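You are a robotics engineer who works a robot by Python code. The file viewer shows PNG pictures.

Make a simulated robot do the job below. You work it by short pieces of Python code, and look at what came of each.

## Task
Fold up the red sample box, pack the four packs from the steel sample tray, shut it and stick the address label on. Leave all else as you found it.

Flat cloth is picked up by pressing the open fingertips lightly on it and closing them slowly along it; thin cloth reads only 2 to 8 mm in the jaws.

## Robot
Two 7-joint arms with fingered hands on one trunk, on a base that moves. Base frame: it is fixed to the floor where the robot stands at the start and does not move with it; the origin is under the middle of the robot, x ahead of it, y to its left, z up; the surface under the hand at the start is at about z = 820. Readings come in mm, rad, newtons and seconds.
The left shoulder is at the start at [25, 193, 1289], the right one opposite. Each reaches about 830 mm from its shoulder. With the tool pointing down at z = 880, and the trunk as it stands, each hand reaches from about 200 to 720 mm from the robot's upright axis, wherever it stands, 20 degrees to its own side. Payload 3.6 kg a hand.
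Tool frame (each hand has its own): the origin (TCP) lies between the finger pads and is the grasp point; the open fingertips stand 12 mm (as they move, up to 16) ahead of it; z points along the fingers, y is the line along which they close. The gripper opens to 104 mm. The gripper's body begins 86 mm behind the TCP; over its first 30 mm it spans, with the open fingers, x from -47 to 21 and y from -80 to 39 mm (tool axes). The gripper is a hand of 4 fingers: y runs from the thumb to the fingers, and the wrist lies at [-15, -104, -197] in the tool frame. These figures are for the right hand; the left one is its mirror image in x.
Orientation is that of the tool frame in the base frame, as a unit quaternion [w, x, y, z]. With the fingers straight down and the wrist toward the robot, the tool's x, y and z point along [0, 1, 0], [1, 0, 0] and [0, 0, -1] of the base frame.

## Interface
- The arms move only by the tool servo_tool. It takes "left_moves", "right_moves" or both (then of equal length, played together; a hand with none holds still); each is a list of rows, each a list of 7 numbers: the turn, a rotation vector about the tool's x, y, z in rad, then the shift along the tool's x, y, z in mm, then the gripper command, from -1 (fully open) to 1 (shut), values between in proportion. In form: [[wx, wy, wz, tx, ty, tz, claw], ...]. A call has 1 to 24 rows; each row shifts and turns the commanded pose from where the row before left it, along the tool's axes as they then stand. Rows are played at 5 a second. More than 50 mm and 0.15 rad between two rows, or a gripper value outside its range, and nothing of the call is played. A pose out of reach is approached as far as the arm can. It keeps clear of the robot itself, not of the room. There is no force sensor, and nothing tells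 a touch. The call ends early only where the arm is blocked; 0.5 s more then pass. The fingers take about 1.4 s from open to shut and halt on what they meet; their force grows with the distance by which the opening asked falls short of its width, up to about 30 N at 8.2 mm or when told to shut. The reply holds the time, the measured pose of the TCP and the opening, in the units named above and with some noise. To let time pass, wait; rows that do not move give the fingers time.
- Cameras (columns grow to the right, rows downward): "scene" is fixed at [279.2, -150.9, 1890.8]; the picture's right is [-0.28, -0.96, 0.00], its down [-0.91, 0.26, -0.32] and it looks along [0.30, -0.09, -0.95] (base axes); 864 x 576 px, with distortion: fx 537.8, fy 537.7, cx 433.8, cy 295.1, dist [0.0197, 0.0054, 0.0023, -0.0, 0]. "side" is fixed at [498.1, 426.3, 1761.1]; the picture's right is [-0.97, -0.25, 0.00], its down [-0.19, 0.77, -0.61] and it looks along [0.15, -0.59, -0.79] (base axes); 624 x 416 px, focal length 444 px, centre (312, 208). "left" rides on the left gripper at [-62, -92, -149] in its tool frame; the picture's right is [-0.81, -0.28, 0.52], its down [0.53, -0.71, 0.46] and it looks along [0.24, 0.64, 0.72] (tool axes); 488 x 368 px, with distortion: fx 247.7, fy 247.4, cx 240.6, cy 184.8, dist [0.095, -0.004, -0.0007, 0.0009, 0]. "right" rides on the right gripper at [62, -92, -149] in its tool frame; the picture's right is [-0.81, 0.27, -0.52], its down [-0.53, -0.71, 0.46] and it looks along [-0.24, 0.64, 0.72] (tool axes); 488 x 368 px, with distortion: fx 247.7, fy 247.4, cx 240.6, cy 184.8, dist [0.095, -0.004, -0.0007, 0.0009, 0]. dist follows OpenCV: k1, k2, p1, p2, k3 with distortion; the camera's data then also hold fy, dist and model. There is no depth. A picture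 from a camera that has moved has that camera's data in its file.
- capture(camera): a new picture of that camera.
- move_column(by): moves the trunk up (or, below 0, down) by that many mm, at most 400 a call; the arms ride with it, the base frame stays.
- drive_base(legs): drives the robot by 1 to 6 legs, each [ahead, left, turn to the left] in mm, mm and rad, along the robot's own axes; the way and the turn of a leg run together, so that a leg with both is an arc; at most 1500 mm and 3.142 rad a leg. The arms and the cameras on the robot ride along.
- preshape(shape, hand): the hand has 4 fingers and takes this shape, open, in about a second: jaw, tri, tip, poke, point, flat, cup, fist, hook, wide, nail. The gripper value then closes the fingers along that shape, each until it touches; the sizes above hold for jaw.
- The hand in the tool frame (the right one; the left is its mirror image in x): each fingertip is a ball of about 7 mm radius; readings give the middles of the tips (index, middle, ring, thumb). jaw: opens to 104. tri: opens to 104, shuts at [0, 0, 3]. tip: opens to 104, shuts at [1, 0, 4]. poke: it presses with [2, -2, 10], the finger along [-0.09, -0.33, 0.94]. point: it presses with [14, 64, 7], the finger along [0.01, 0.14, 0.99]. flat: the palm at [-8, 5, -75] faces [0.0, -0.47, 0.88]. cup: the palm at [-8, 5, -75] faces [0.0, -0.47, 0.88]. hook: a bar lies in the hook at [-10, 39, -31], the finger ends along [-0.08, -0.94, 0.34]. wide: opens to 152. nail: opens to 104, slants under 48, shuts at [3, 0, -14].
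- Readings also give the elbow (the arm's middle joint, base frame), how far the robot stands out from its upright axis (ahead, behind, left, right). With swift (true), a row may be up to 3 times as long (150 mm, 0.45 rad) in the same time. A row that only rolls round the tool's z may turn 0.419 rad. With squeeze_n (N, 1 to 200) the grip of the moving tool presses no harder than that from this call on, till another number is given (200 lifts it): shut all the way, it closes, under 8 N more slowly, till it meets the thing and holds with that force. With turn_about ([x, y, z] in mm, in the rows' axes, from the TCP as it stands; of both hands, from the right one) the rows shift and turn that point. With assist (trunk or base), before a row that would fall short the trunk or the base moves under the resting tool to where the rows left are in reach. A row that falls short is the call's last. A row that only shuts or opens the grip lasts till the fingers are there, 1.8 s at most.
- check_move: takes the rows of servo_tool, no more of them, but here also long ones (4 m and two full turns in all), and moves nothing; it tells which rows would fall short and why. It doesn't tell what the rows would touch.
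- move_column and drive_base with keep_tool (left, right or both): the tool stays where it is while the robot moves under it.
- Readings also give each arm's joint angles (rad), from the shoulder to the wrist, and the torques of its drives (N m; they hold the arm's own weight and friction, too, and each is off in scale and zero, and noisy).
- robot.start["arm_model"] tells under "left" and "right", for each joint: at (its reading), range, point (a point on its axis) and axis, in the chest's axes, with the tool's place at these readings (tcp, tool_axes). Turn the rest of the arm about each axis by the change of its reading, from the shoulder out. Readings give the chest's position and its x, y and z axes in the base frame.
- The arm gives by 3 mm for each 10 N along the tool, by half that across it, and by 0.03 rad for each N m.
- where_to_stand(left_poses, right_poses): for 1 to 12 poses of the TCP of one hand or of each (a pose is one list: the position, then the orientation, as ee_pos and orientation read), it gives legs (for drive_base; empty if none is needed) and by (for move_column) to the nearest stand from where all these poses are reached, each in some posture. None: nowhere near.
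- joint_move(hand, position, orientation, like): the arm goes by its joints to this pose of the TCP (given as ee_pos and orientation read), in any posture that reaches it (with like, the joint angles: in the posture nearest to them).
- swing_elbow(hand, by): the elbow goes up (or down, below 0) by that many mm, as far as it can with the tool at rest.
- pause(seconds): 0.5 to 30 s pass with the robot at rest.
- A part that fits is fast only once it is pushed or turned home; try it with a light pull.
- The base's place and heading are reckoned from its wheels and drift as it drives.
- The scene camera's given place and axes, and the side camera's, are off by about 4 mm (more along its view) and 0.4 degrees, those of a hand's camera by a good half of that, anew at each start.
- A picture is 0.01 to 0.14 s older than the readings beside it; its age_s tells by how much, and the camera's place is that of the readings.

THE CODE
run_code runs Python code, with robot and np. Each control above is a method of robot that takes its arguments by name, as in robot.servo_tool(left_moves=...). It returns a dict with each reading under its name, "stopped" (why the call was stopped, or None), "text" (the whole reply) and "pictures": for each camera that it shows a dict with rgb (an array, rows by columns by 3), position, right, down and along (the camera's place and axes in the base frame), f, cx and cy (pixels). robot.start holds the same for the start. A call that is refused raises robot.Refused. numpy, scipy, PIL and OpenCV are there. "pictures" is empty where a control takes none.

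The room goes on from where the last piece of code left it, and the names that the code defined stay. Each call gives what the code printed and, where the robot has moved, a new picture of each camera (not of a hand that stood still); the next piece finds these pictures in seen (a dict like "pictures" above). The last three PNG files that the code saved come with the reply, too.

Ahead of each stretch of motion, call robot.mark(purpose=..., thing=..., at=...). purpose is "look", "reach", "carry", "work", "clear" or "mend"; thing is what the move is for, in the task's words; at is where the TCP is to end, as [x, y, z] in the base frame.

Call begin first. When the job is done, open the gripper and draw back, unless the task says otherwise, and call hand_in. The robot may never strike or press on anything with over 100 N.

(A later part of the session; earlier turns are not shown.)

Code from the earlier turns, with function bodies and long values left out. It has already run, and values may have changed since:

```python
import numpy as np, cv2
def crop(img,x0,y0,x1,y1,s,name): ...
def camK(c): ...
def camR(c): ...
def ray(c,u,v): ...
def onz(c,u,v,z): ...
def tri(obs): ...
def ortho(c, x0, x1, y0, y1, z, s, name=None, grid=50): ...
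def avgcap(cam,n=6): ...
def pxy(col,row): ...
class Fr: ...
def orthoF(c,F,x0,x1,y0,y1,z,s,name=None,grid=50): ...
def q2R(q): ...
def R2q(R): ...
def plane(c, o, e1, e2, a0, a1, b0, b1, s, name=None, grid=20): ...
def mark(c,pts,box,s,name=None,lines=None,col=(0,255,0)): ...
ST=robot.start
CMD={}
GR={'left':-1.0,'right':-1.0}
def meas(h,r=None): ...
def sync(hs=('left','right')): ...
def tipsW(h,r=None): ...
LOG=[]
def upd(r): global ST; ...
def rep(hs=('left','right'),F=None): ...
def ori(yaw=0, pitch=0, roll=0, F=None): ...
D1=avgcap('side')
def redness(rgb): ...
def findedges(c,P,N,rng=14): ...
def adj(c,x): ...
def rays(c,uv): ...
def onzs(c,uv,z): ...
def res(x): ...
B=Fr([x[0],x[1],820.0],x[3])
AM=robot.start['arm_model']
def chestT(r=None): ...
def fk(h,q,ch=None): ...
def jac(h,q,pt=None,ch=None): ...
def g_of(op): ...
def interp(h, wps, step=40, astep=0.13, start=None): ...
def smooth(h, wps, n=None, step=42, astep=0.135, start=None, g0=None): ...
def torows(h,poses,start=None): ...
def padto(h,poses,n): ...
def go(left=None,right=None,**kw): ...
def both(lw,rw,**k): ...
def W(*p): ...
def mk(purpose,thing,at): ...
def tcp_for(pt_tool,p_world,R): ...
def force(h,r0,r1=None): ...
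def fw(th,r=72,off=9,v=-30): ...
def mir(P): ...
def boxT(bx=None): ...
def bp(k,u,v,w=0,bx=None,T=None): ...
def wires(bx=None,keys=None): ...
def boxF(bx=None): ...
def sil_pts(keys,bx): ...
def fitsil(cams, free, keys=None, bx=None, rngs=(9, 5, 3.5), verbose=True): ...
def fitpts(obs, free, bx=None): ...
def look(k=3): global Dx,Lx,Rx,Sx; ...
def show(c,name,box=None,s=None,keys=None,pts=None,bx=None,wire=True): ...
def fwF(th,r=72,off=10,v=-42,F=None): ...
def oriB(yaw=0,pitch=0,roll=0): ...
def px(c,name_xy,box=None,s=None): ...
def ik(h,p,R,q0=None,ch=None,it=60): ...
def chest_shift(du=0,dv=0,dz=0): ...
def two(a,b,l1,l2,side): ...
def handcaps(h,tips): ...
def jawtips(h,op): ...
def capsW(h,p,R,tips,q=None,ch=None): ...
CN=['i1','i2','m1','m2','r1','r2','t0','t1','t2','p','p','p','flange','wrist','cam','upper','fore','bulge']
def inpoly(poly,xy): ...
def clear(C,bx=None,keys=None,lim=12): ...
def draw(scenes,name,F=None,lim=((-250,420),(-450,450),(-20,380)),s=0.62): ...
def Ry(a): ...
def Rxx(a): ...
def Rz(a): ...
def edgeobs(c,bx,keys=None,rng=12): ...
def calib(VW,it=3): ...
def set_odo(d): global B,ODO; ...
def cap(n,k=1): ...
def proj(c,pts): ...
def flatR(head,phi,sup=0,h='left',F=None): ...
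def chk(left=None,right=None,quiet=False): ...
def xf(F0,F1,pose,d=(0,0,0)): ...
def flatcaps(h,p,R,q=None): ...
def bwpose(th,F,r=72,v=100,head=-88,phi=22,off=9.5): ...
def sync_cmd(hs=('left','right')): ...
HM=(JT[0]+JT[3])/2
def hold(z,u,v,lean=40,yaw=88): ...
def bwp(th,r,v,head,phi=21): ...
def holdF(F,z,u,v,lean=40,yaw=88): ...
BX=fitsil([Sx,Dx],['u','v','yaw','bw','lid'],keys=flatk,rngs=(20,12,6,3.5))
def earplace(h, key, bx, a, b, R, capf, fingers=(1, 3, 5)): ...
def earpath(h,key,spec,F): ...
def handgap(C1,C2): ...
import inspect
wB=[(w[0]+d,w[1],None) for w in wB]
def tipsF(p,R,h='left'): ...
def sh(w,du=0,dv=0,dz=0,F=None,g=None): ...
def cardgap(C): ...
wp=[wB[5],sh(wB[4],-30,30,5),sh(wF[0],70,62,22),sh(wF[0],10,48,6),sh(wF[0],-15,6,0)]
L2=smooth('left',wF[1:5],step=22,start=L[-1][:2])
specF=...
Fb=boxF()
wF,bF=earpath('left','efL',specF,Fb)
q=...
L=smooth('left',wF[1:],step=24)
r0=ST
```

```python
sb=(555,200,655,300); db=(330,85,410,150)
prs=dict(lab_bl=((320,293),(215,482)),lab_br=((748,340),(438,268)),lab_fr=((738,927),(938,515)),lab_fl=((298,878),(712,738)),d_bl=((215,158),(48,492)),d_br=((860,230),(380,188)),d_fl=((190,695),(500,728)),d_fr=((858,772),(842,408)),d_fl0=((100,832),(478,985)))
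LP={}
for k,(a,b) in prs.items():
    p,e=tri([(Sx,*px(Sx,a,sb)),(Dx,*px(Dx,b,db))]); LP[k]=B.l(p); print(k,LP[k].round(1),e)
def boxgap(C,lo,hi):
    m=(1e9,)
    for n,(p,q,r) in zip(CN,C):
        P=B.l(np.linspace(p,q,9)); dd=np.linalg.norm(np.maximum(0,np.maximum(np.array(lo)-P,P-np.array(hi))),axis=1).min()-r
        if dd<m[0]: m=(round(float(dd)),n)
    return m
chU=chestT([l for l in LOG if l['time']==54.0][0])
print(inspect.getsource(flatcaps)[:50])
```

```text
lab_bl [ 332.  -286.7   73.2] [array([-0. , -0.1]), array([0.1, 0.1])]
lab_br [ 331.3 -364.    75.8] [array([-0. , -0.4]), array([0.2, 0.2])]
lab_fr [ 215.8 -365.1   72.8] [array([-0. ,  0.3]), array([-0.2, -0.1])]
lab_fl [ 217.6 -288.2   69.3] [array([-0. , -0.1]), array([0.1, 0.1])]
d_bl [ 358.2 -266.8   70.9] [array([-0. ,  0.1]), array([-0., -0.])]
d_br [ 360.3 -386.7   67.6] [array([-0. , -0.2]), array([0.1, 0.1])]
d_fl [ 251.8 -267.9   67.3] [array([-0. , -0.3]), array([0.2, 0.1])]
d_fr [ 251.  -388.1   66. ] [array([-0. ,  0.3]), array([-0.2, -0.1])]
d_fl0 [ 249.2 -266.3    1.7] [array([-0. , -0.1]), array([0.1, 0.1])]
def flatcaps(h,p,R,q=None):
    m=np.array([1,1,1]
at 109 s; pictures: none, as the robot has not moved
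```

```python
BX.update(fw=69,efL=83,bw=48.7,lid=0,efR=-6,u=50.2,v=-48.1)
Fb=boxF()
def dispgap(C): return min(boxgap(C,(214,-366,66),(333,-285,76)),boxgap(C,(248,-389,0),(361,-265,71)))
def flatcapsC(h,p,R,q,ch):
    C=flatcaps(h,p,R); pts=fk(h,q,ch)[2]
    return C+[(pts[1],pts[3],50),(pts[3],pts[5],42),(pts[3]*0.42+pts[5]*0.58,pts[3]*0.35+pts[5]*0.65,62)]
specFR=[(-7,69,40,62,92),(12,74,38,62,92),(36,78,36,62,92),(62,80,32,62,94),(86,79,27,62,98),(108,76,23,62,102),(128,73,20,62,106),(143,71,18,60,108)]
specBR=[(-2,49,32,62,74),(14,54,34,62,76),(36,58,34,62,80),(60,60,32,62,82),(84,59,28,62,80),(106,57,24,62,72),(126,55,21,61,65),(143,53,19,60,60)]
wFR,bFR=earpath('right','efR',specFR,Fb); wBR,bBR=earpath('right','ebR',specBR,Fb)
RH=ori(-90,0,0,Fb); HL=np.array(HM)*[-1,1,1]; print(HM)
pH=tcp_for([2,0,3],Fb.w([-5,44,10]),RH)
qL,e=ik('left',pH,RH,ch=chU); CL=capsW('left',pH,RH,jawtips('left',104),qL,chU); print('Lhold',qL.round(2),round(e,1),clear(CL,BX,lim=15),Fb.l(pH+jawtips('left',104)@RH.T).round(0).tolist())
q=np.array([1.0,-1.0,1.0,1.7,-2.2,-0.8,1.5]); 
print(AM['right']['range'],ST['right_joint angles'],AM['left']['range'])
q=None
for (p,R,g),bb in zip([sh(wFR[0],-15,-6,0)]+wFR+[sh(wBR[0],12,-45,0),sh(wBR[0],14,-2,0)]+wBR,[BX]+bFR+[BX,BX]+bBR):
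    q,e=ik('right',p,R,q,ch=chU); C=flatcapsC('right',p,R,q,chU); print(tipsF(p,R,'right')[[1,3]].round(0).tolist(),round(e,1),q.round(1),clear(C,bb,lim=8),handgap(C,CL),dispgap(C))
```

```text
[ 3.  -0.5  2.5]
Lhold [ 1.04  0.56 -1.34  1.6   1.37 -0.88 -0.78] 0.0 {'base/i2': -1, 'base/m2': -2, 'base/r2': 2, 'base/t2': 0, 'table/i2': 2, 'table/m2': 1, 'table/r2': 5, 'table/t2': 3} [[-13.0, -15.0, 10.0], [4.0, -15.0, 9.0], [21.0, -16.0, 13.0], [-7.0, 104.0, 11.0]]
[[-1.15192, 2.96706], [-0.40143, 2.56563], [-2.56563, 2.56563], [0.03491, 2.51327], [-2.86234, 2.86234], [-2.00713, 2.00713], [-3.00197, 3.00197]] [1.744, 0.998, -2.133, 2.32, -0.159, -0.621, 0.539] [[-1.15192, 2.96706], [-0.40143, 2.56563], [-2.56563, 2.56563], [0.03491, 2.51327], [-2.86234, 2.86234], [-2.00713, 2.00713], [-3.00197, 3.00197]]
[[-151.0, -183.0, 31.0], [-199.0, -240.0, 40.0]] 0.0 [ 1.3  1.2 -2.3  1.4  0.   1.   0.4] {} (194, 'r2', 'i1') (283, 'p')
[[-136.0, -177.0, 31.0], [-184.0, -234.0, 40.0]] 0.0 [ 1.3  1.2 -2.3  1.4  0.   1.   0.5] {'efR/r2': -5} (181, 'r2', 'i1') (268, 'p')
[[-112.0, -179.0, 37.0], [-161.0, -236.0, 47.0]] 0.0 [ 1.4  1.2 -2.3  1.3  0.   1.   0.5] {'efR/r2': 0} (173, 'r2', 'i1') (245, 'p')
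[[-85.0, -172.0, 41.0], [-133.0, -230.0, 50.0]] 0.0 [ 1.4  1.1 -2.3  1.3  0.   1.   0.6] {'efR/r2': 0} (156, 'm2', 'i1') (217, 'p')
[[-58.0, -157.0, 40.0], [-104.0, -216.0, 50.0]] 0.0 [ 1.4  1.  -2.3  1.2  0.   1.1  0.6] {'efR/m2': 3, 'efR/r2': 0} (132, 'm2', 'i1') (183, 'flange')
[[-30.0, -139.0, 39.0], [-72.0, -201.0, 49.0]] 0.0 [ 1.4  0.9 -2.3  1.   0.   1.1  0.6] {'efR/m2': -1, 'efR/r2': 6} (108, 'm2', 'm1') (139, 'flange')
[[-27.0, -115.0, 39.0], [-65.0, -180.0, 48.0]] 0.0 [ 1.4  0.8 -2.3  1.  -0.   1.2  0.7] {'efR/m2': -1} (85, 'm2', 'm1') (111, 'wrist')
[[-31.0, -91.0, 37.0], [-65.0, -159.0, 46.0]] 0.0 [ 1.4  0.7 -2.3  1.  -0.   1.2  0.7] {'efR/i2': 2, 'efR/m2': 0} (61, 'r2', 'm1') (90, 'wrist')
[[-34.0, -71.0, 34.0], [-65.0, -140.0, 44.0]] 0.0 [ 1.4  0.7 -2.3  1.  -0.   1.1  0.7] {'efR/i2': -1, 'efR/m2': 2} (41, 'r2', 'm1') (81, 'wrist')
[[147.0, -227.0, 20.0], [83.0, -267.0, 30.0]] 34.4 [ 1.2  0.6 -2.2  0.2  0.3  1.4  0.9] {} (224, 'i2', 'r2') (26, 'p')
[[149.0, -184.0, 20.0], [85.0, -224.0, 30.0]] 19.6 [ 1.2  0.5 -2.2  0.2  0.3  1.3  0.9] {'ebR/i2': 5} (187, 'i2', 'r2') (19, 'p')
[[135.0, -182.0, 20.0], [71.0, -222.0, 30.0]] 11.1 [ 1.2  0.6 -2.2  0.2  0.3  1.3  0.9] {'ebR/i2': -8, 'ebR/m2': 5} (178, 'i2', 'r2') (32, 'p')
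[[121.0, -182.0, 35.0], [58.0, -224.0, 44.0]] 1.9 [ 1.2  0.6 -2.2  0.2  0.3  1.4  0.9] {'ebR/i2': -3} (173, 'i2', 'r2') (35, 'r1')
[[98.0, -174.0, 48.0], [39.0, -220.0, 57.0]] 0.0 [ 1.3  0.7 -2.2  0.6  0.2  1.3  0.8] {'ebR/i2': -1} (159, 'i2', 'r1') (50, 'r1')
[[71.0, -159.0, 55.0], [13.0, -208.0, 64.0]] 0.0 [ 1.4  0.8 -2.3  0.9  0.2  1.1  0.8] {'ebR/i2': -1, 'ebR/m2': 1} (137, 'm2', 'r1') (77, 'r1')
[[46.0, -141.0, 57.0], [-13.0, -187.0, 66.0]] 0.0 [ 1.4  0.9 -2.3  1.1  0.2  0.9  0.7] {'ebR/i2': 6, 'ebR/m2': -1} (112, 'm2', 'm1') (106, 'r1')
[[43.0, -118.0, 56.0], [-22.0, -155.0, 65.0]] 0.0 [ 1.4  1.  -2.2  1.4  0.3  0.7  0.7] {'ebR/m2': -1} (87, 'i2', 'm1') (125, 'p')
[[49.0, -97.0, 50.0], [-21.0, -126.0, 59.0]] 0.0 [ 1.3  1.1 -2.1  1.5  0.4  0.5  0.6] {'ebR/m2': -1, 'ebR/r2': 8} (65, 'i2', 'm1') (135, 'p')
[[56.0, -80.0, 43.0], [-16.0, -103.0, 52.0]] 0.0 [ 1.2  1.1 -1.9  1.6  0.5  0.3  0.5] {'ebR/m2': -1, 'ebR/r2': 3} (50, 'i2', 'r2') (142, 'p')
at 109 s; pictures: none, as the robot has not moved
```

```python
def sim(h,path,shape,bx=None,other=None,lim=8,disp=False,q=None,ch=None):
    out=[]
    for i,(p,R,g) in enumerate(path):
        q,e=ik(h,p,R,q,ch=ch)
        if shape=='flat': C=flatcapsC(h,p,R,q,ch); t=tipsF(p,R,h)
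        else:
            tt=jawtips(h,52*(1-(GR[h] if g is None else g))) if shape=='jaw' else shape(g); C=capsW(h,p,R,tt,q,ch); t=Fb.l(p+tt@R.T)
        bb=bx[i] if isinstance(bx,list) else (bx or BX)
        print(i,t[[1,3]].round(0).tolist(),'ik',round(e),'q4',round(q[3],2),clear(C,bb,lim=lim),handgap(C,other[min(i,len(other)-1)]) if other else '',dispgap(C) if disp else '')
        out.append(C)
    return out
cl=(*CMD['left'],None); cr=(*CMD['right'],None)
stL=(tcp_for([2,0,3],Fb.w([-5,120,125]),RH),RH,None)
lw=[sh(wF[5],4,12,4),(Fb.w([-5,225,45]),flatR(-96,14,0,'left',Fb),None),(Fb.w([-5,185,118]),flatR(-92,5,0,'left',Fb),None),stL]
preF=sh(wFR[0],-15,-6,0)
stR=sh(preF,0,0,70)
rw=[(Fb.w([18,-52,50]),ori(88,4,-28,Fb),None),(Fb.w([20,-110,125]),ori(89,10,-12,Fb),None),(Fb.w([-70,-235,110]),ori(91,18,-3,Fb),None),stR]
mv=both(lw,rw)
CLs=sim('left',mv['left'],'flat',dict(BX,efL=100)); CRs=sim('right',mv['right'],'jaw',other=CLs)
chk(**mv)
q=None
print('back'); _=sim('right',[sh(wBR[0],12,-45,0),sh(wBR[0],14,-2,0)]+wBR[:2],'flat',disp=True)
```

```text
0 [[-39.0, 93.0, 40.0], [-72.0, 160.0, 49.0]] ik 0 q4 1.6 {'efL/i2': -9, 'efL/m2': -9, 'efL/r2': -2}  
1 [[-35.0, 120.0, 45.0], [-71.0, 186.0, 54.0]] ik 0 q4 1.6 {'efL/i2': 8, 'efL/m2': -5, 'efL/r2': 4}  
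2 [[-24.0, 127.0, 53.0], [-64.0, 192.0, 63.0]] ik 0 q4 1.63 {'efL/m2': 4}  
3 [[-11.0, 128.0, 73.0], [-54.0, 189.0, 87.0]] ik 0 q4 1.72 {}  
4 [[-4.0, 125.0, 95.0], [-50.0, 183.0, 112.0]] ik 0 q4 1.82 {}  
5 [[-2.0, 114.0, 118.0], [-49.0, 171.0, 137.0]] ik 0 q4 1.91 {}  
6 [[-0.0, 97.0, 138.0], [-48.0, 152.0, 160.0]] ik 0 q4 2.0 {}  
7 [[2.0, 79.0, 146.0], [-47.0, 132.0, 171.0]] ik 0 q4 2.05 {}  
8 [[2.0, 57.0, 148.0], [-47.0, 108.0, 174.0]] ik 0 q4 2.09 {}  
9 [[3.0, 28.0, 148.0], [-47.0, 78.0, 176.0]] ik 0 q4 2.12 {}  
10 [[3.0, 14.0, 147.0], [-48.0, 63.0, 175.0]] ik 0 q4 2.13 {}  
0 [[27.0, 10.0, 34.0], [13.0, -108.0, 24.0]] ik 0 q4 2.3 {} (72, 'i2', 'r2') 
1 [[31.0, 1.0, 73.0], [21.0, -118.0, 61.0]] ik 0 q4 2.29 {} (111, 'i2', 'r2') 
2 [[32.0, -26.0, 116.0], [23.0, -144.0, 99.0]] ik 0 q4 2.24 {} (153, 'i2', 'm2') 
3 [[30.0, -55.0, 134.0], [21.0, -172.0, 113.0]] ik 0 q4 2.15 {} (177, 'i2', 'm2') 
4 [[16.0, -89.0, 134.0], [7.0, -206.0, 109.0]] ik 0 q4 2.11 {} (201, 'i2', 'm2') 
5 [[-9.0, -129.0, 132.0], [-17.0, -245.0, 103.0]] ik 0 q4 2.08 {} (228, 'm2', 'm2') 
6 [[-40.0, -164.0, 128.0], [-48.0, -278.0, 95.0]] ik 0 q4 2.04 {} (246, 'r2', 'm2') 
7 [[-72.0, -183.0, 122.0], [-80.0, -297.0, 86.0]] ik 0 q4 2.04 {} (253, 'r2', 'm2') 
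8 [[-104.0, -198.0, 103.0], [-111.0, -311.0, 65.0]] ik 0 q4 2.03 {} (257, 'r2', 'm2') 
9 [[-135.0, -212.0, 77.0], [-142.0, -325.0, 37.0]] ik 0 q4 1.99 {} (261, 'r2', 'm2') 
10 [[-148.0, -219.0, 63.0], [-156.0, -331.0, 22.0]] ik 0 q4 1.96 {} (264, 'r2', 'm2') 
every row is in reach
back
0 [[147.0, -227.0, 20.0], [83.0, -267.0, 30.0]] ik 0 q4 0.81 {}  (26, 'p')
1 [[149.0, -184.0, 20.0], [85.0, -224.0, 30.0]] ik 0 q4 1.01 {'ebR/i2': 5}  (19, 'p')
2 [[135.0, -182.0, 20.0], [71.0, -222.0, 30.0]] ik 0 q4 1.1 {'ebR/i2': -6, 'ebR/m2': 8}  (32, 'p')
3 [[121.0, -182.0, 35.0], [58.0, -224.0, 44.0]] ik 0 q4 1.17 {'ebR/i2': 0, 'ebR/m2': -9}  (35, 'r1')
at 111 s; pictures: scene, left, side
```

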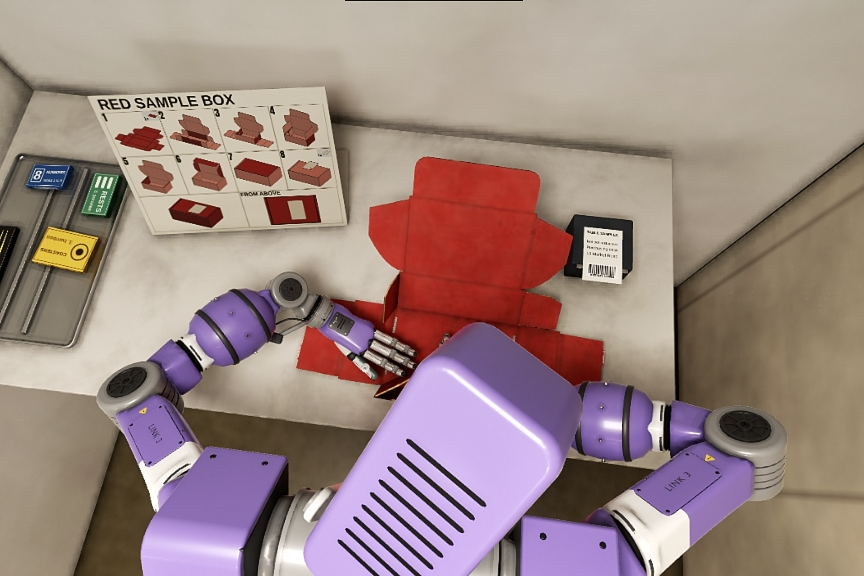

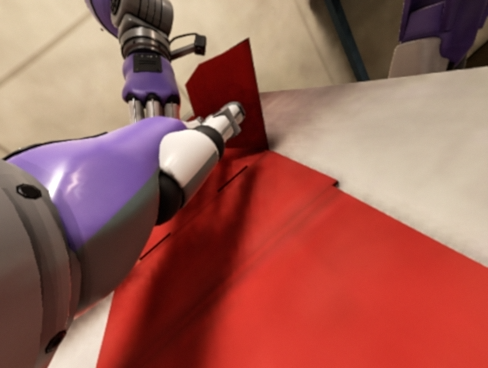

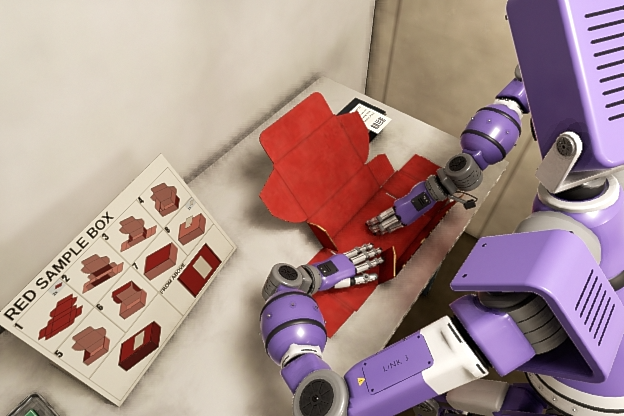

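```python
stR=sh(preF,0,0,80); rw[-1]=stR
mv=both(lw,rw)
mk('reach','red sample box: hold its base, front right ear',stL[0])
r=go(**mv)
upd(robot.preshape(shape='jaw',hand='left')); upd(robot.preshape(shape='flat',hand='right')); GR['left']=-1; GR['right']=-1
rep(('left','right'),Fb)
look(); b=fitsil([Sx,Dx],['u','v','yaw','bw','lid','fw']); 
show(Sx,'s.png',box=(270,130,660,450),bx=b); show(Lx,'l.png',bx=b); show(Rx,'r.png',bx=b)
```

```text
left tcp [ -8.7 120.5 128.2] err [-1.7  0.5  0.2] rot [-0.1  0.2 -0.2] open 101.9 jaw
   tips [[-14.4, 63.4, 125.2], [2.7, 60.8, 124.4], [18.6, 60.9, 127.8], [-9.0, 180.1, 126.0]] tool [[-5.5, 57.1, 3.1], [11.6, 59.7, 3.8], [27.5, 59.5, 0.3], [-0.4, -59.6, 2.1]]
   q [1.545, 0.949, -1.196, 2.138, 1.649, -1.129, -0.529] tau [12.0, 2.41, 7.11, 2.2, 0.46, 0.5, 0.03] elb [-146.  468.  296.]
right tcp [-158.6 -274.8   54.3] err [-1.2  0.6 -1.5] rot [ 0.2  0.  -0.1] open 0.0 flat
   tips [[-172.7, -196.9, 106.5], [-150.2, -183.7, 106.7], [-128.8, -193.1, 106.6], [-205.9, -242.5, 116.1]] tool [[11.5, 91.9, -20.4], [-11.4, 103.6, -16.1], [-32.5, 94.1, -19.7], [46.2, 53.9, -45.4]]
   q [-0.325, 0.871, 0.625, 1.984, 2.035, -1.588, -1.623] tau [1.78, 8.41, 5.26, 3.1, 1.11, -0.06, 0.06] elb [-425. -416.  226.]
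t 118.8 base [146.8, -53.0, -0.41] chest [188.0, -71.3, 1208.3] [0.8265, -0.3625, -0.4307]
{'u': (48.8, 0.2), 'v': (-48.5, 0.3), 'yaw': (-1.5, 0.1), 'bw': (48.1, 0.6), 'lid': (0.3, 0.9), 'fw': (64.8, 0.5)} n [214, 193] rms 0.59
at 119 s; pictures: scene, right, left, side, s.png, l.png, r.png
```

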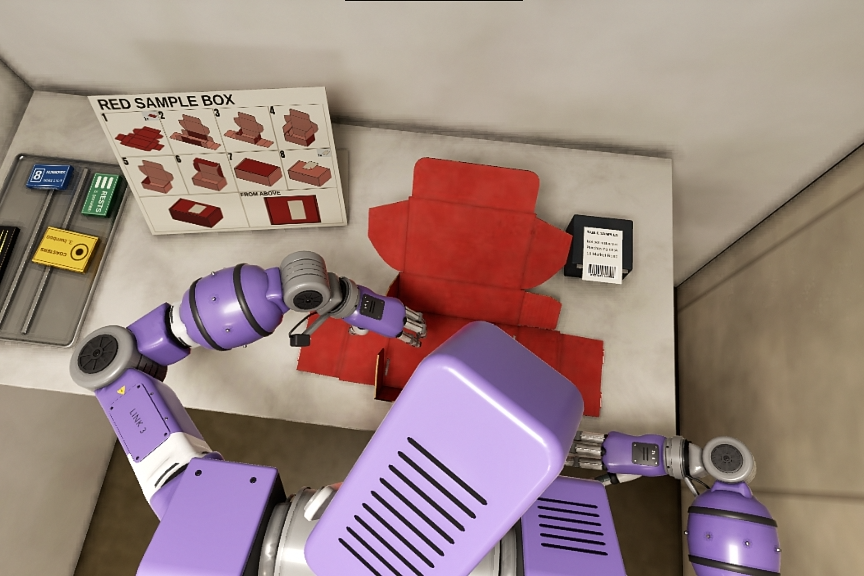

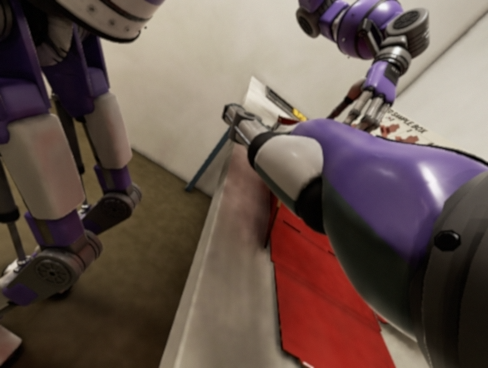

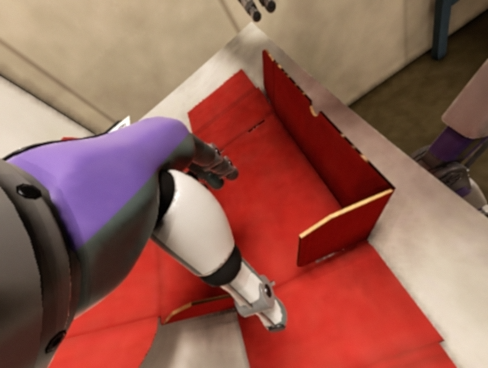

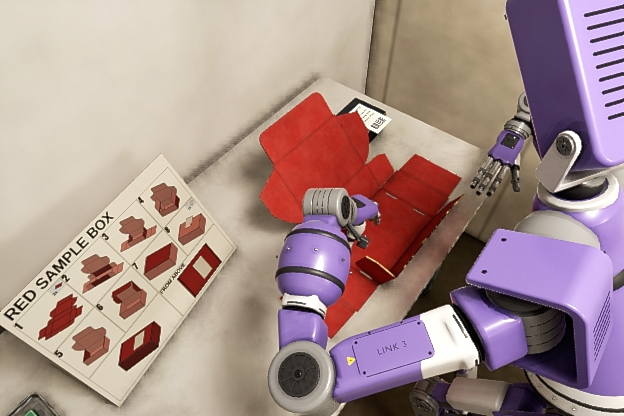

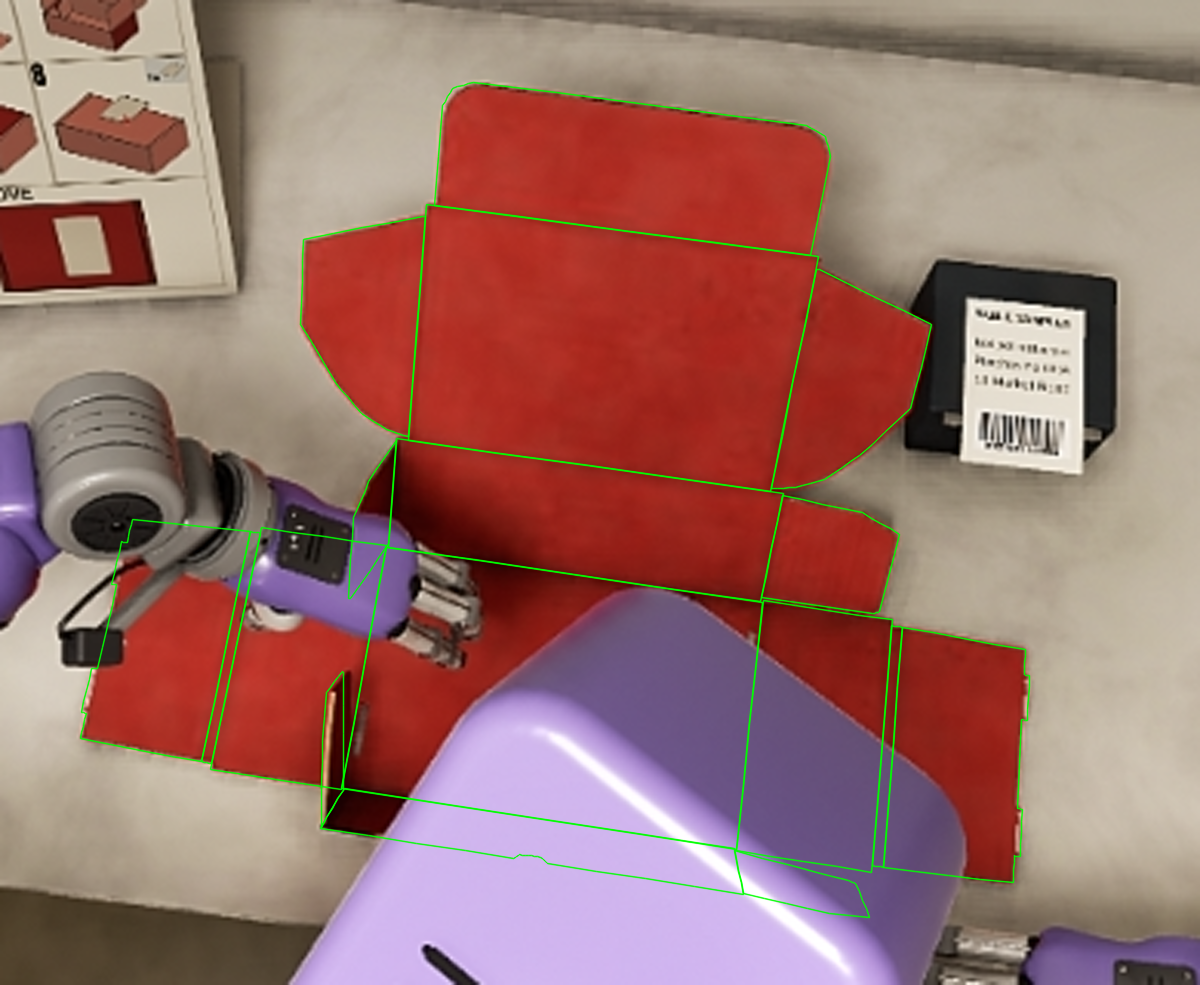

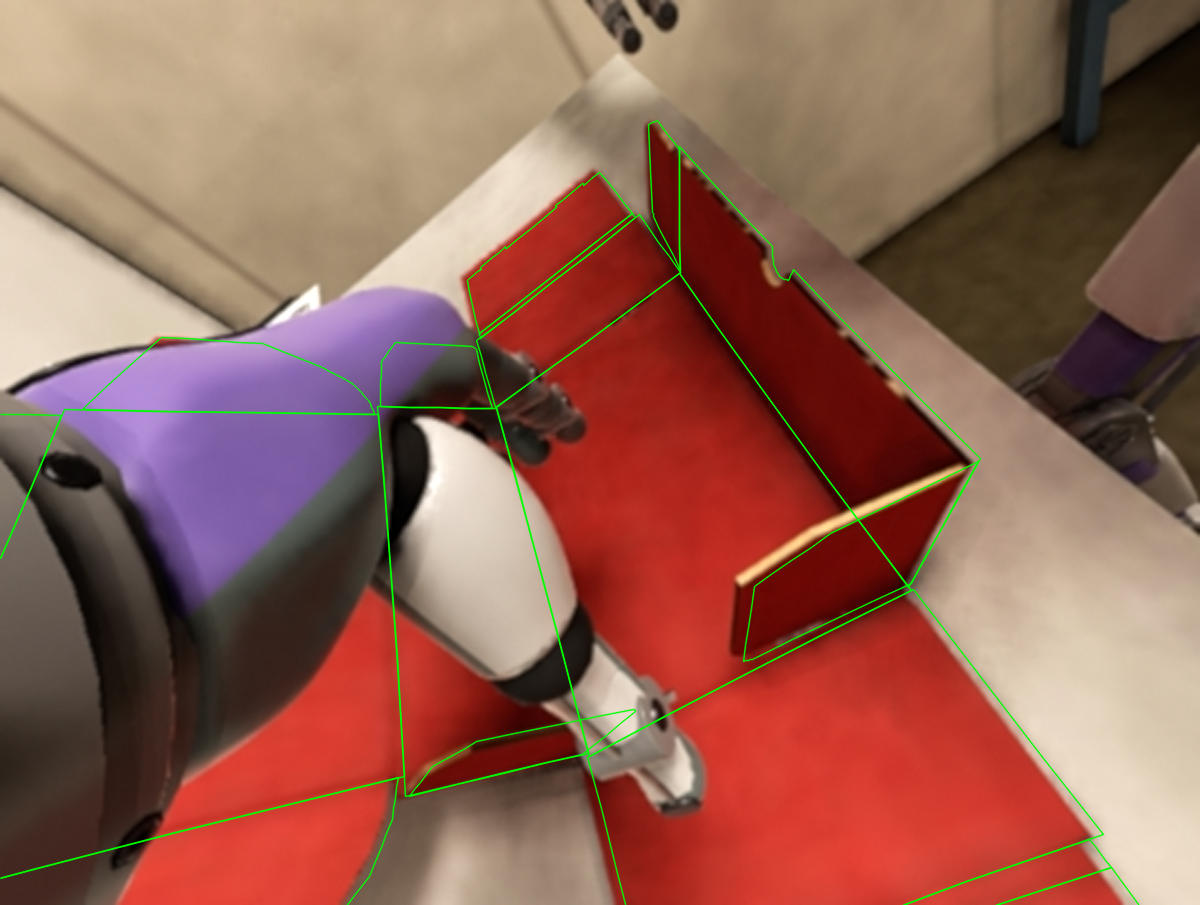

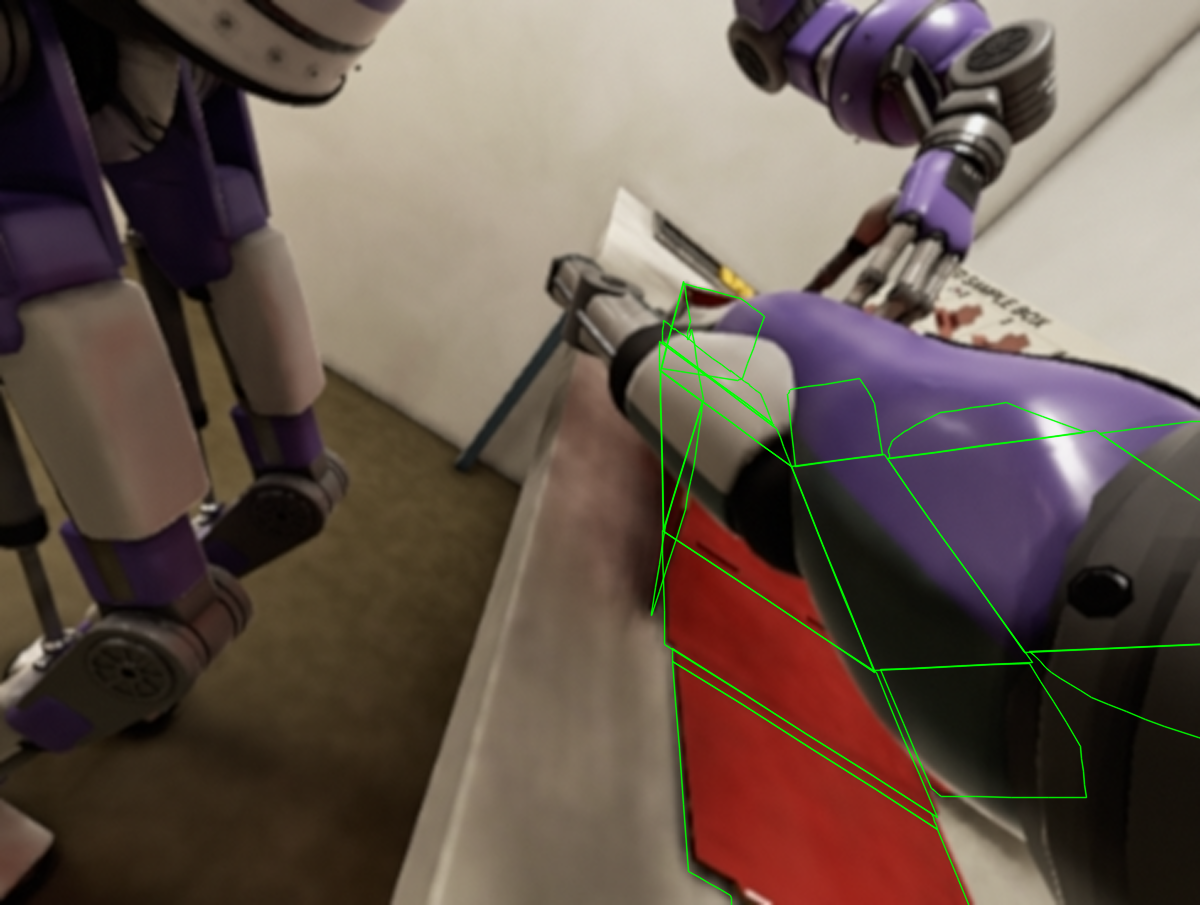

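```python
BX.update(b); BX.update(efL=87,fw=66); Fb=boxF()
RH=ori(-90,0,0,Fb)
def holdL(z,u=0,v=42): return (tcp_for([2,0,3],Fb.w([u,v,z]),RH),RH,-1)
specFR=[(-6,66,40,62,92),(12,72,38,62,92),(36,77,36,62,92),(62,79,32,62,94),(86,78,27,62,98),(108,75,22,62,102),(128,72,18,62,106),(143,69,16,60,108)]
wFR,bFR=earpath('right','efR',specFR,Fb); preF=sh(wFR[0],-15,-6,0)
L=smooth('left',[holdL(100,-3,60),holdL(50),holdL(14)]); L+=interp('left',[holdL(2)],step=6,start=L[-1][:2])
Rr=smooth('right',[preF],n=len(L)-2)
CLs=sim('left',L,'jaw'); _=sim('right',Rr,'flat',other=CLs)
R2=smooth('right',wFR[1:],step=24,start=Rr[-1][:2])
r0=ST
if chk(left=L,right=Rr+R2):
    mk('reach','red sample box: hold its base, front right ear',L[-1][0]); r=go(left=L,right=Rr); rep(('left','right'),Fb); print(force('left',r0))
    look(); b=fitsil([Sx,Dx],['u','v','yaw','bw','lid','fw']); show(Dx,'d.png',box=(340,130,520,310),bx=b); show(Lx,'l.png',bx=b)
```

```text
0 [[5.0, 35.0, 119.0], [-5.0, 154.0, 121.0]] ik 0 q4 2.13 {}  
1 [[6.0, 3.0, 101.0], [-5.0, 122.0, 103.0]] ik 0 q4 2.1 {}  
2 [[8.0, -14.0, 69.0], [-3.0, 105.0, 71.0]] ik 0 q4 2.04 {}  
3 [[9.0, -17.0, 30.0], [-2.0, 102.0, 32.0]] ik 0 q4 1.98 {}  
4 [[9.0, -17.0, 13.0], [-2.0, 102.0, 15.0]] ik 0 q4 1.95 {'base/i2': 3, 'base/m2': 2, 'base/r2': 6, 'base/t2': 4, 'table/i2': 6, 'table/m2': 5, 'table/t2': 7}  
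5 [[9.0, -17.0, 7.0], [-2.0, 102.0, 9.0]] ik 0 q4 1.94 {'base/i2': -3, 'base/m2': -4, 'base/r2': 0, 'base/t2': -2, 'table/i2': 0, 'table/m2': -1, 'table/r2': 3, 'table/t2': 1}  
6 [[9.0, -17.0, 1.0], [-2.0, 102.0, 3.0]] ik 0 q4 1.93 {'base/i2': -9, 'base/m2': -9, 'base/r2': -6, 'base/t2': -8, 'table/i2': -6, 'table/m2': -7, 'table/r2': -3, 'table/t2': -5}  
0 [[-151.0, -182.0, 99.0], [-200.0, -239.0, 108.0]] ik 0 q4 1.96 {} (239, 'r2', 'i2') 
1 [[-151.0, -182.0, 79.0], [-200.0, -239.0, 88.0]] ik 0 q4 1.91 {} (212, 'r2', 'i2') 
2 [[-151.0, -182.0, 59.0], [-200.0, -240.0, 68.0]] ik 0 q4 1.86 {'efR/r2': 1} (198, 'r2', 'i2') 
3 [[-151.0, -183.0, 39.0], [-200.0, -240.0, 48.0]] ik 0 q4 1.8 {'efR/r2': 6} (196, 'r2', 'i2') 
4 [[-151.0, -183.0, 30.0], [-200.0, -241.0, 39.0]] ik 0 q4 1.78 {} (196, 'r2', 'i1') 
every row is in reach
left tcp [-2.  38.9 12.3] err [-0.  -3.1  7.3] rot [-1.8 -0.4 -0.1] open 99.8 jaw
   tips [[-7.6, -18.3, 10.9], [8.0, -20.8, 10.4], [25.3, -20.7, 14.0], [-2.4, 99.0, 8.9]] tool [[-5.5, 57.1, 3.1], [10.1, 59.5, 3.8], [27.5, 59.5, 0.3], [-0.5, -60.2, 1.5]]
   q [1.374, 0.689, -1.361, 1.943, 1.335, -0.927, -0.49] tau [7.53, 2.32, 0.87, 0.31, -0.82, -1.03, -0.02] elb [-119.  407.  230.]
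right tcp [-156.5 -276.   -24.4] err [ 1.6 -0.3  1. ] rot [-0.2 -0.  -0. ] open 0.0 flat
   tips [[-170.5, -196.8, 27.3], [-149.7, -183.8, 31.8], [-126.7, -191.9, 32.6], [-199.1, -241.5, 39.8]] tool [[11.3, 92.8, -20.0], [-9.9, 105.9, -19.9], [-32.7, 97.8, -23.8], [41.4, 56.4, -47.3]]
   q [-0.199, 0.852, 0.372, 1.78, 1.929, -1.531, -1.812] tau [1.47, 9.75, 5.01, 3.81, 1.13, -0.31, 0.11] elb [-409. -404.  204.]
t 121.4 base [146.8, -53.0, -0.41] chest [188.1, -68.7, 1206.2] [0.8266, -0.3627, -0.4302]
[-0.8  1.4 18.3]
{'u': (48.7, 0.2), 'v': (-48.4, 0.3), 'yaw': (-1.5, 0.1), 'bw': (47.9, 0.6), 'lid': (0.5, 0.9), 'fw': (64.9, 0.6)} n [205, 164] rms 0.51
at 121 s; pictures: scene, right, left, side, d.png, l.png
```

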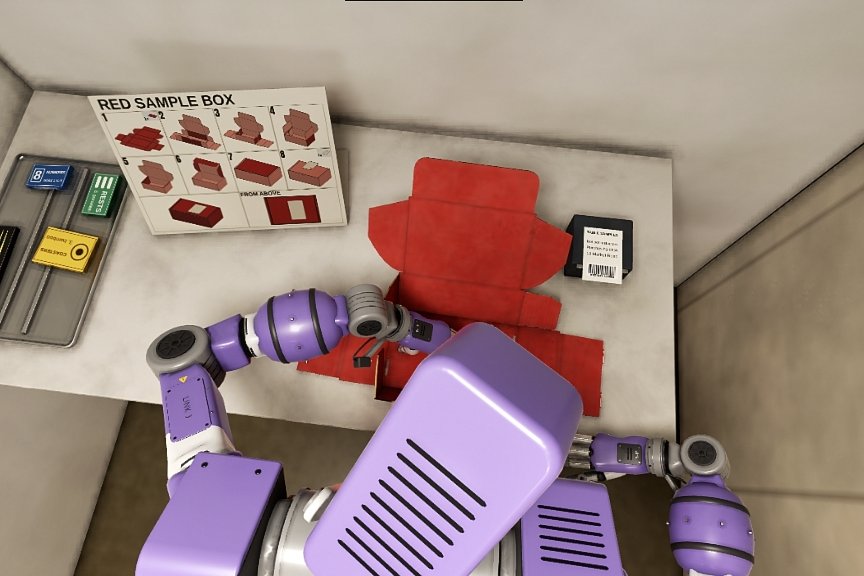

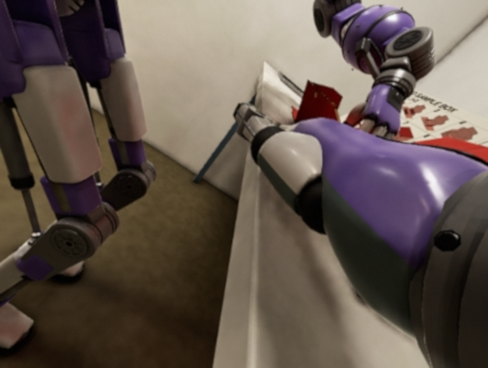

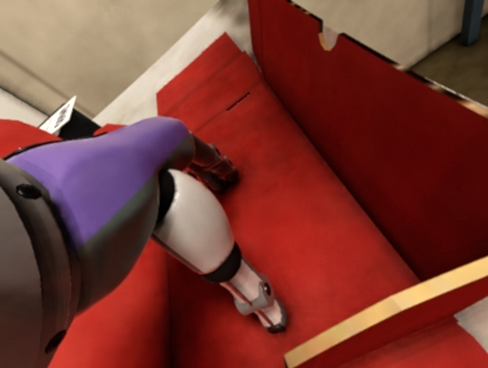

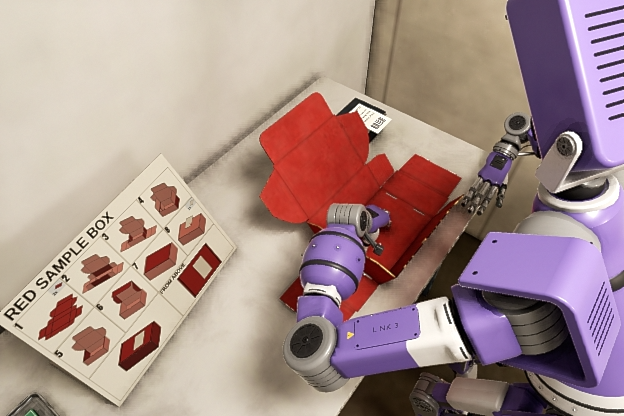

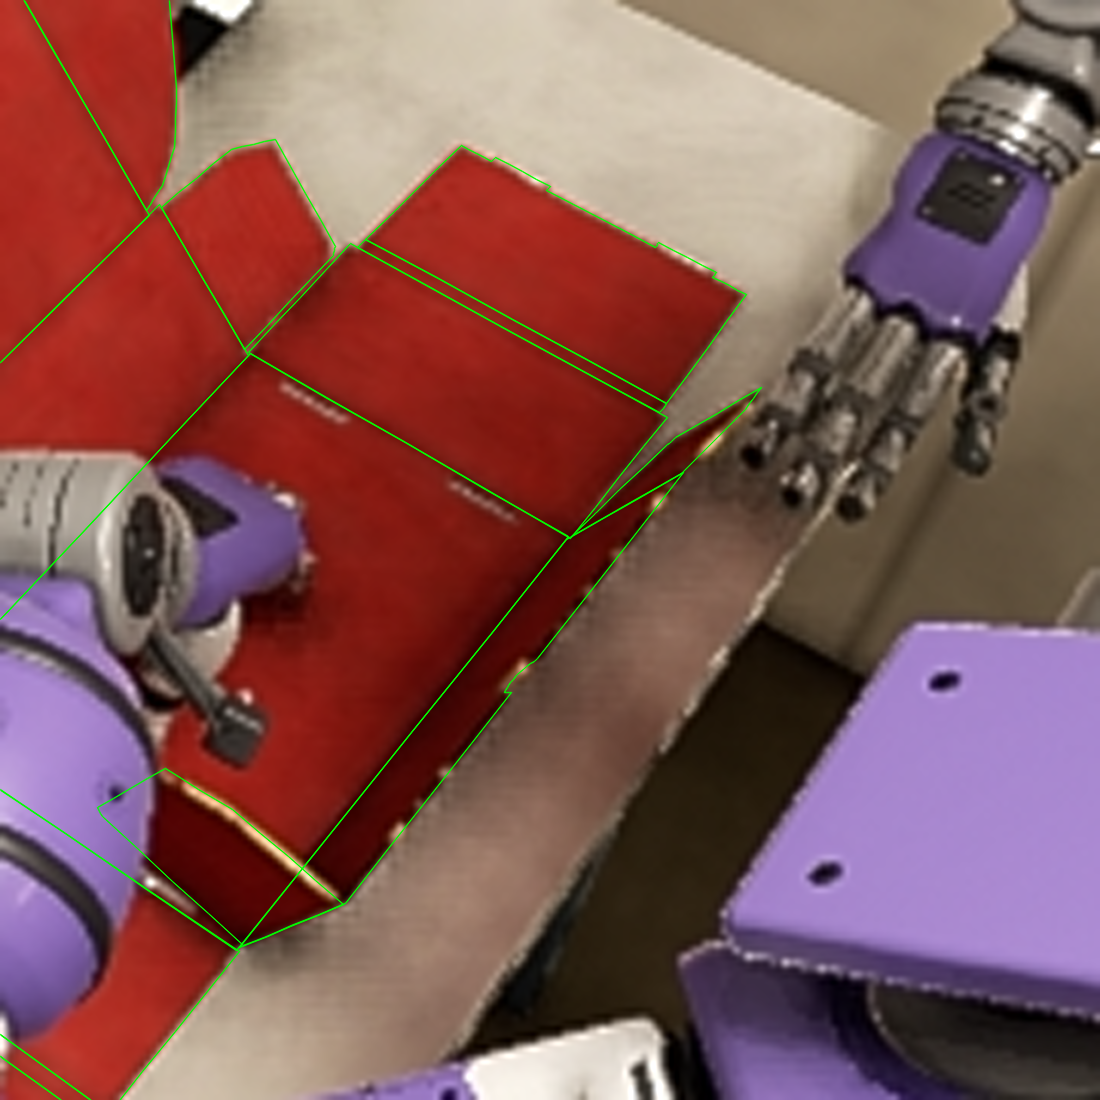

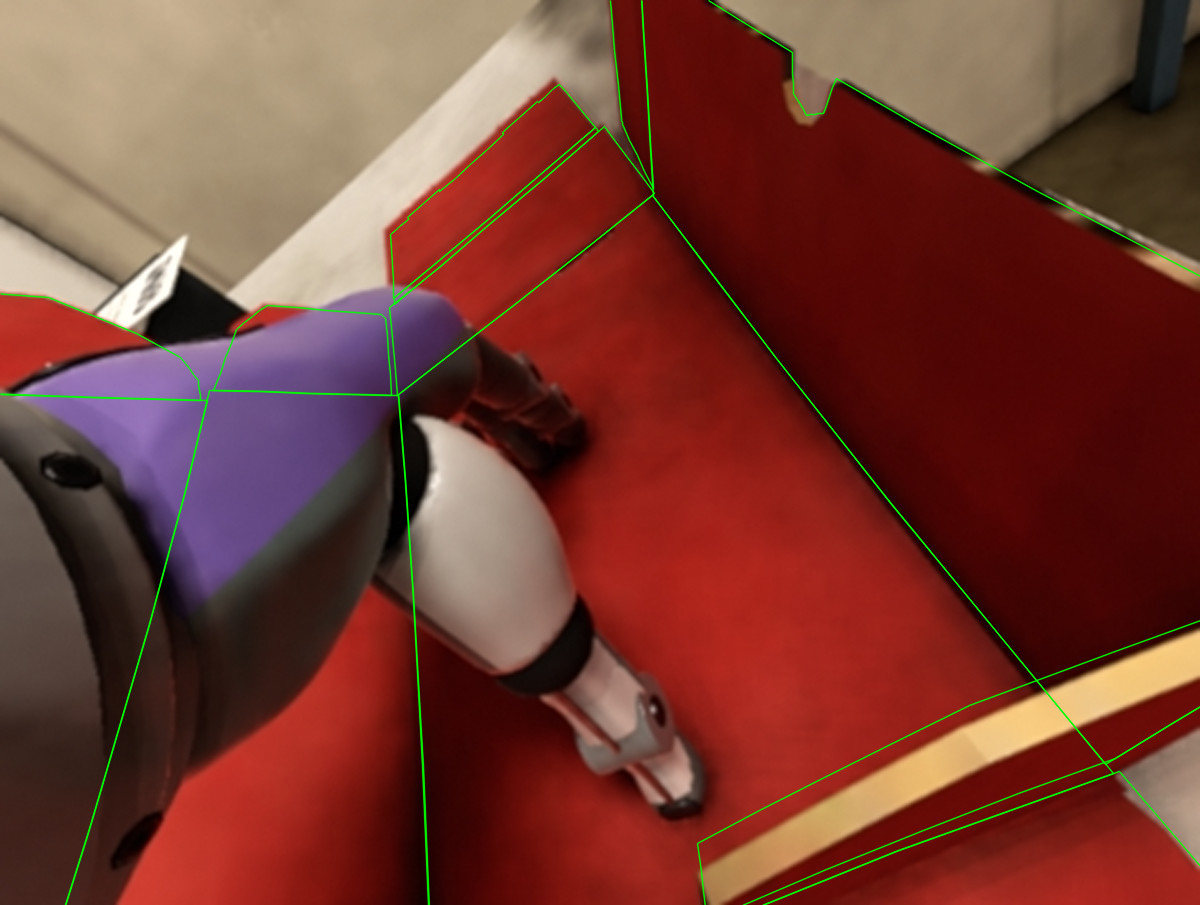

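```python
BX.update(b)
R2=smooth('right',wFR[1:],step=24); r0=ST
mk('work','red sample box: fold front right ear in',R2[-1][0]); r=go(right=R2); rep(('right',),Fb); print(force('right',r0))
look(1); b=dict(BX,efR=143,fw=68)
show(Dx,'d.png',box=(340,130,520,310),bx=b); show(Lx,'l.png',bx=b)
```

```text
right tcp [ -15.8 -162.5  -20.3] err [-0.1 -0.7  1.5] rot [0.1 0.  0.1] open 0.0 flat
   tips [[-50.1, -91.2, 33.2], [-34.9, -71.0, 35.7], [-9.2, -74.7, 37.1], [-66.2, -141.5, 44.1]] tool [[10.4, 92.4, -21.6], [-10.3, 106.8, -18.7], [-33.6, 96.6, -24.2], [41.4, 56.4, -47.3]]
   q [0.661, 0.714, -0.279, 1.524, 1.751, -1.667, -1.637] tau [9.05, 7.73, 4.21, 4.13, 1.09, 0.0, 0.03] elb [-235. -356.  149.]
t 124.1 base [146.8, -52.9, -0.41] chest [188.1, -68.5, 1206.2] [0.8267, -0.3627, -0.4302]
[-3.6  1.2 -3.1]
at 125 s; pictures: scene, right, side, d.png, l.png
```

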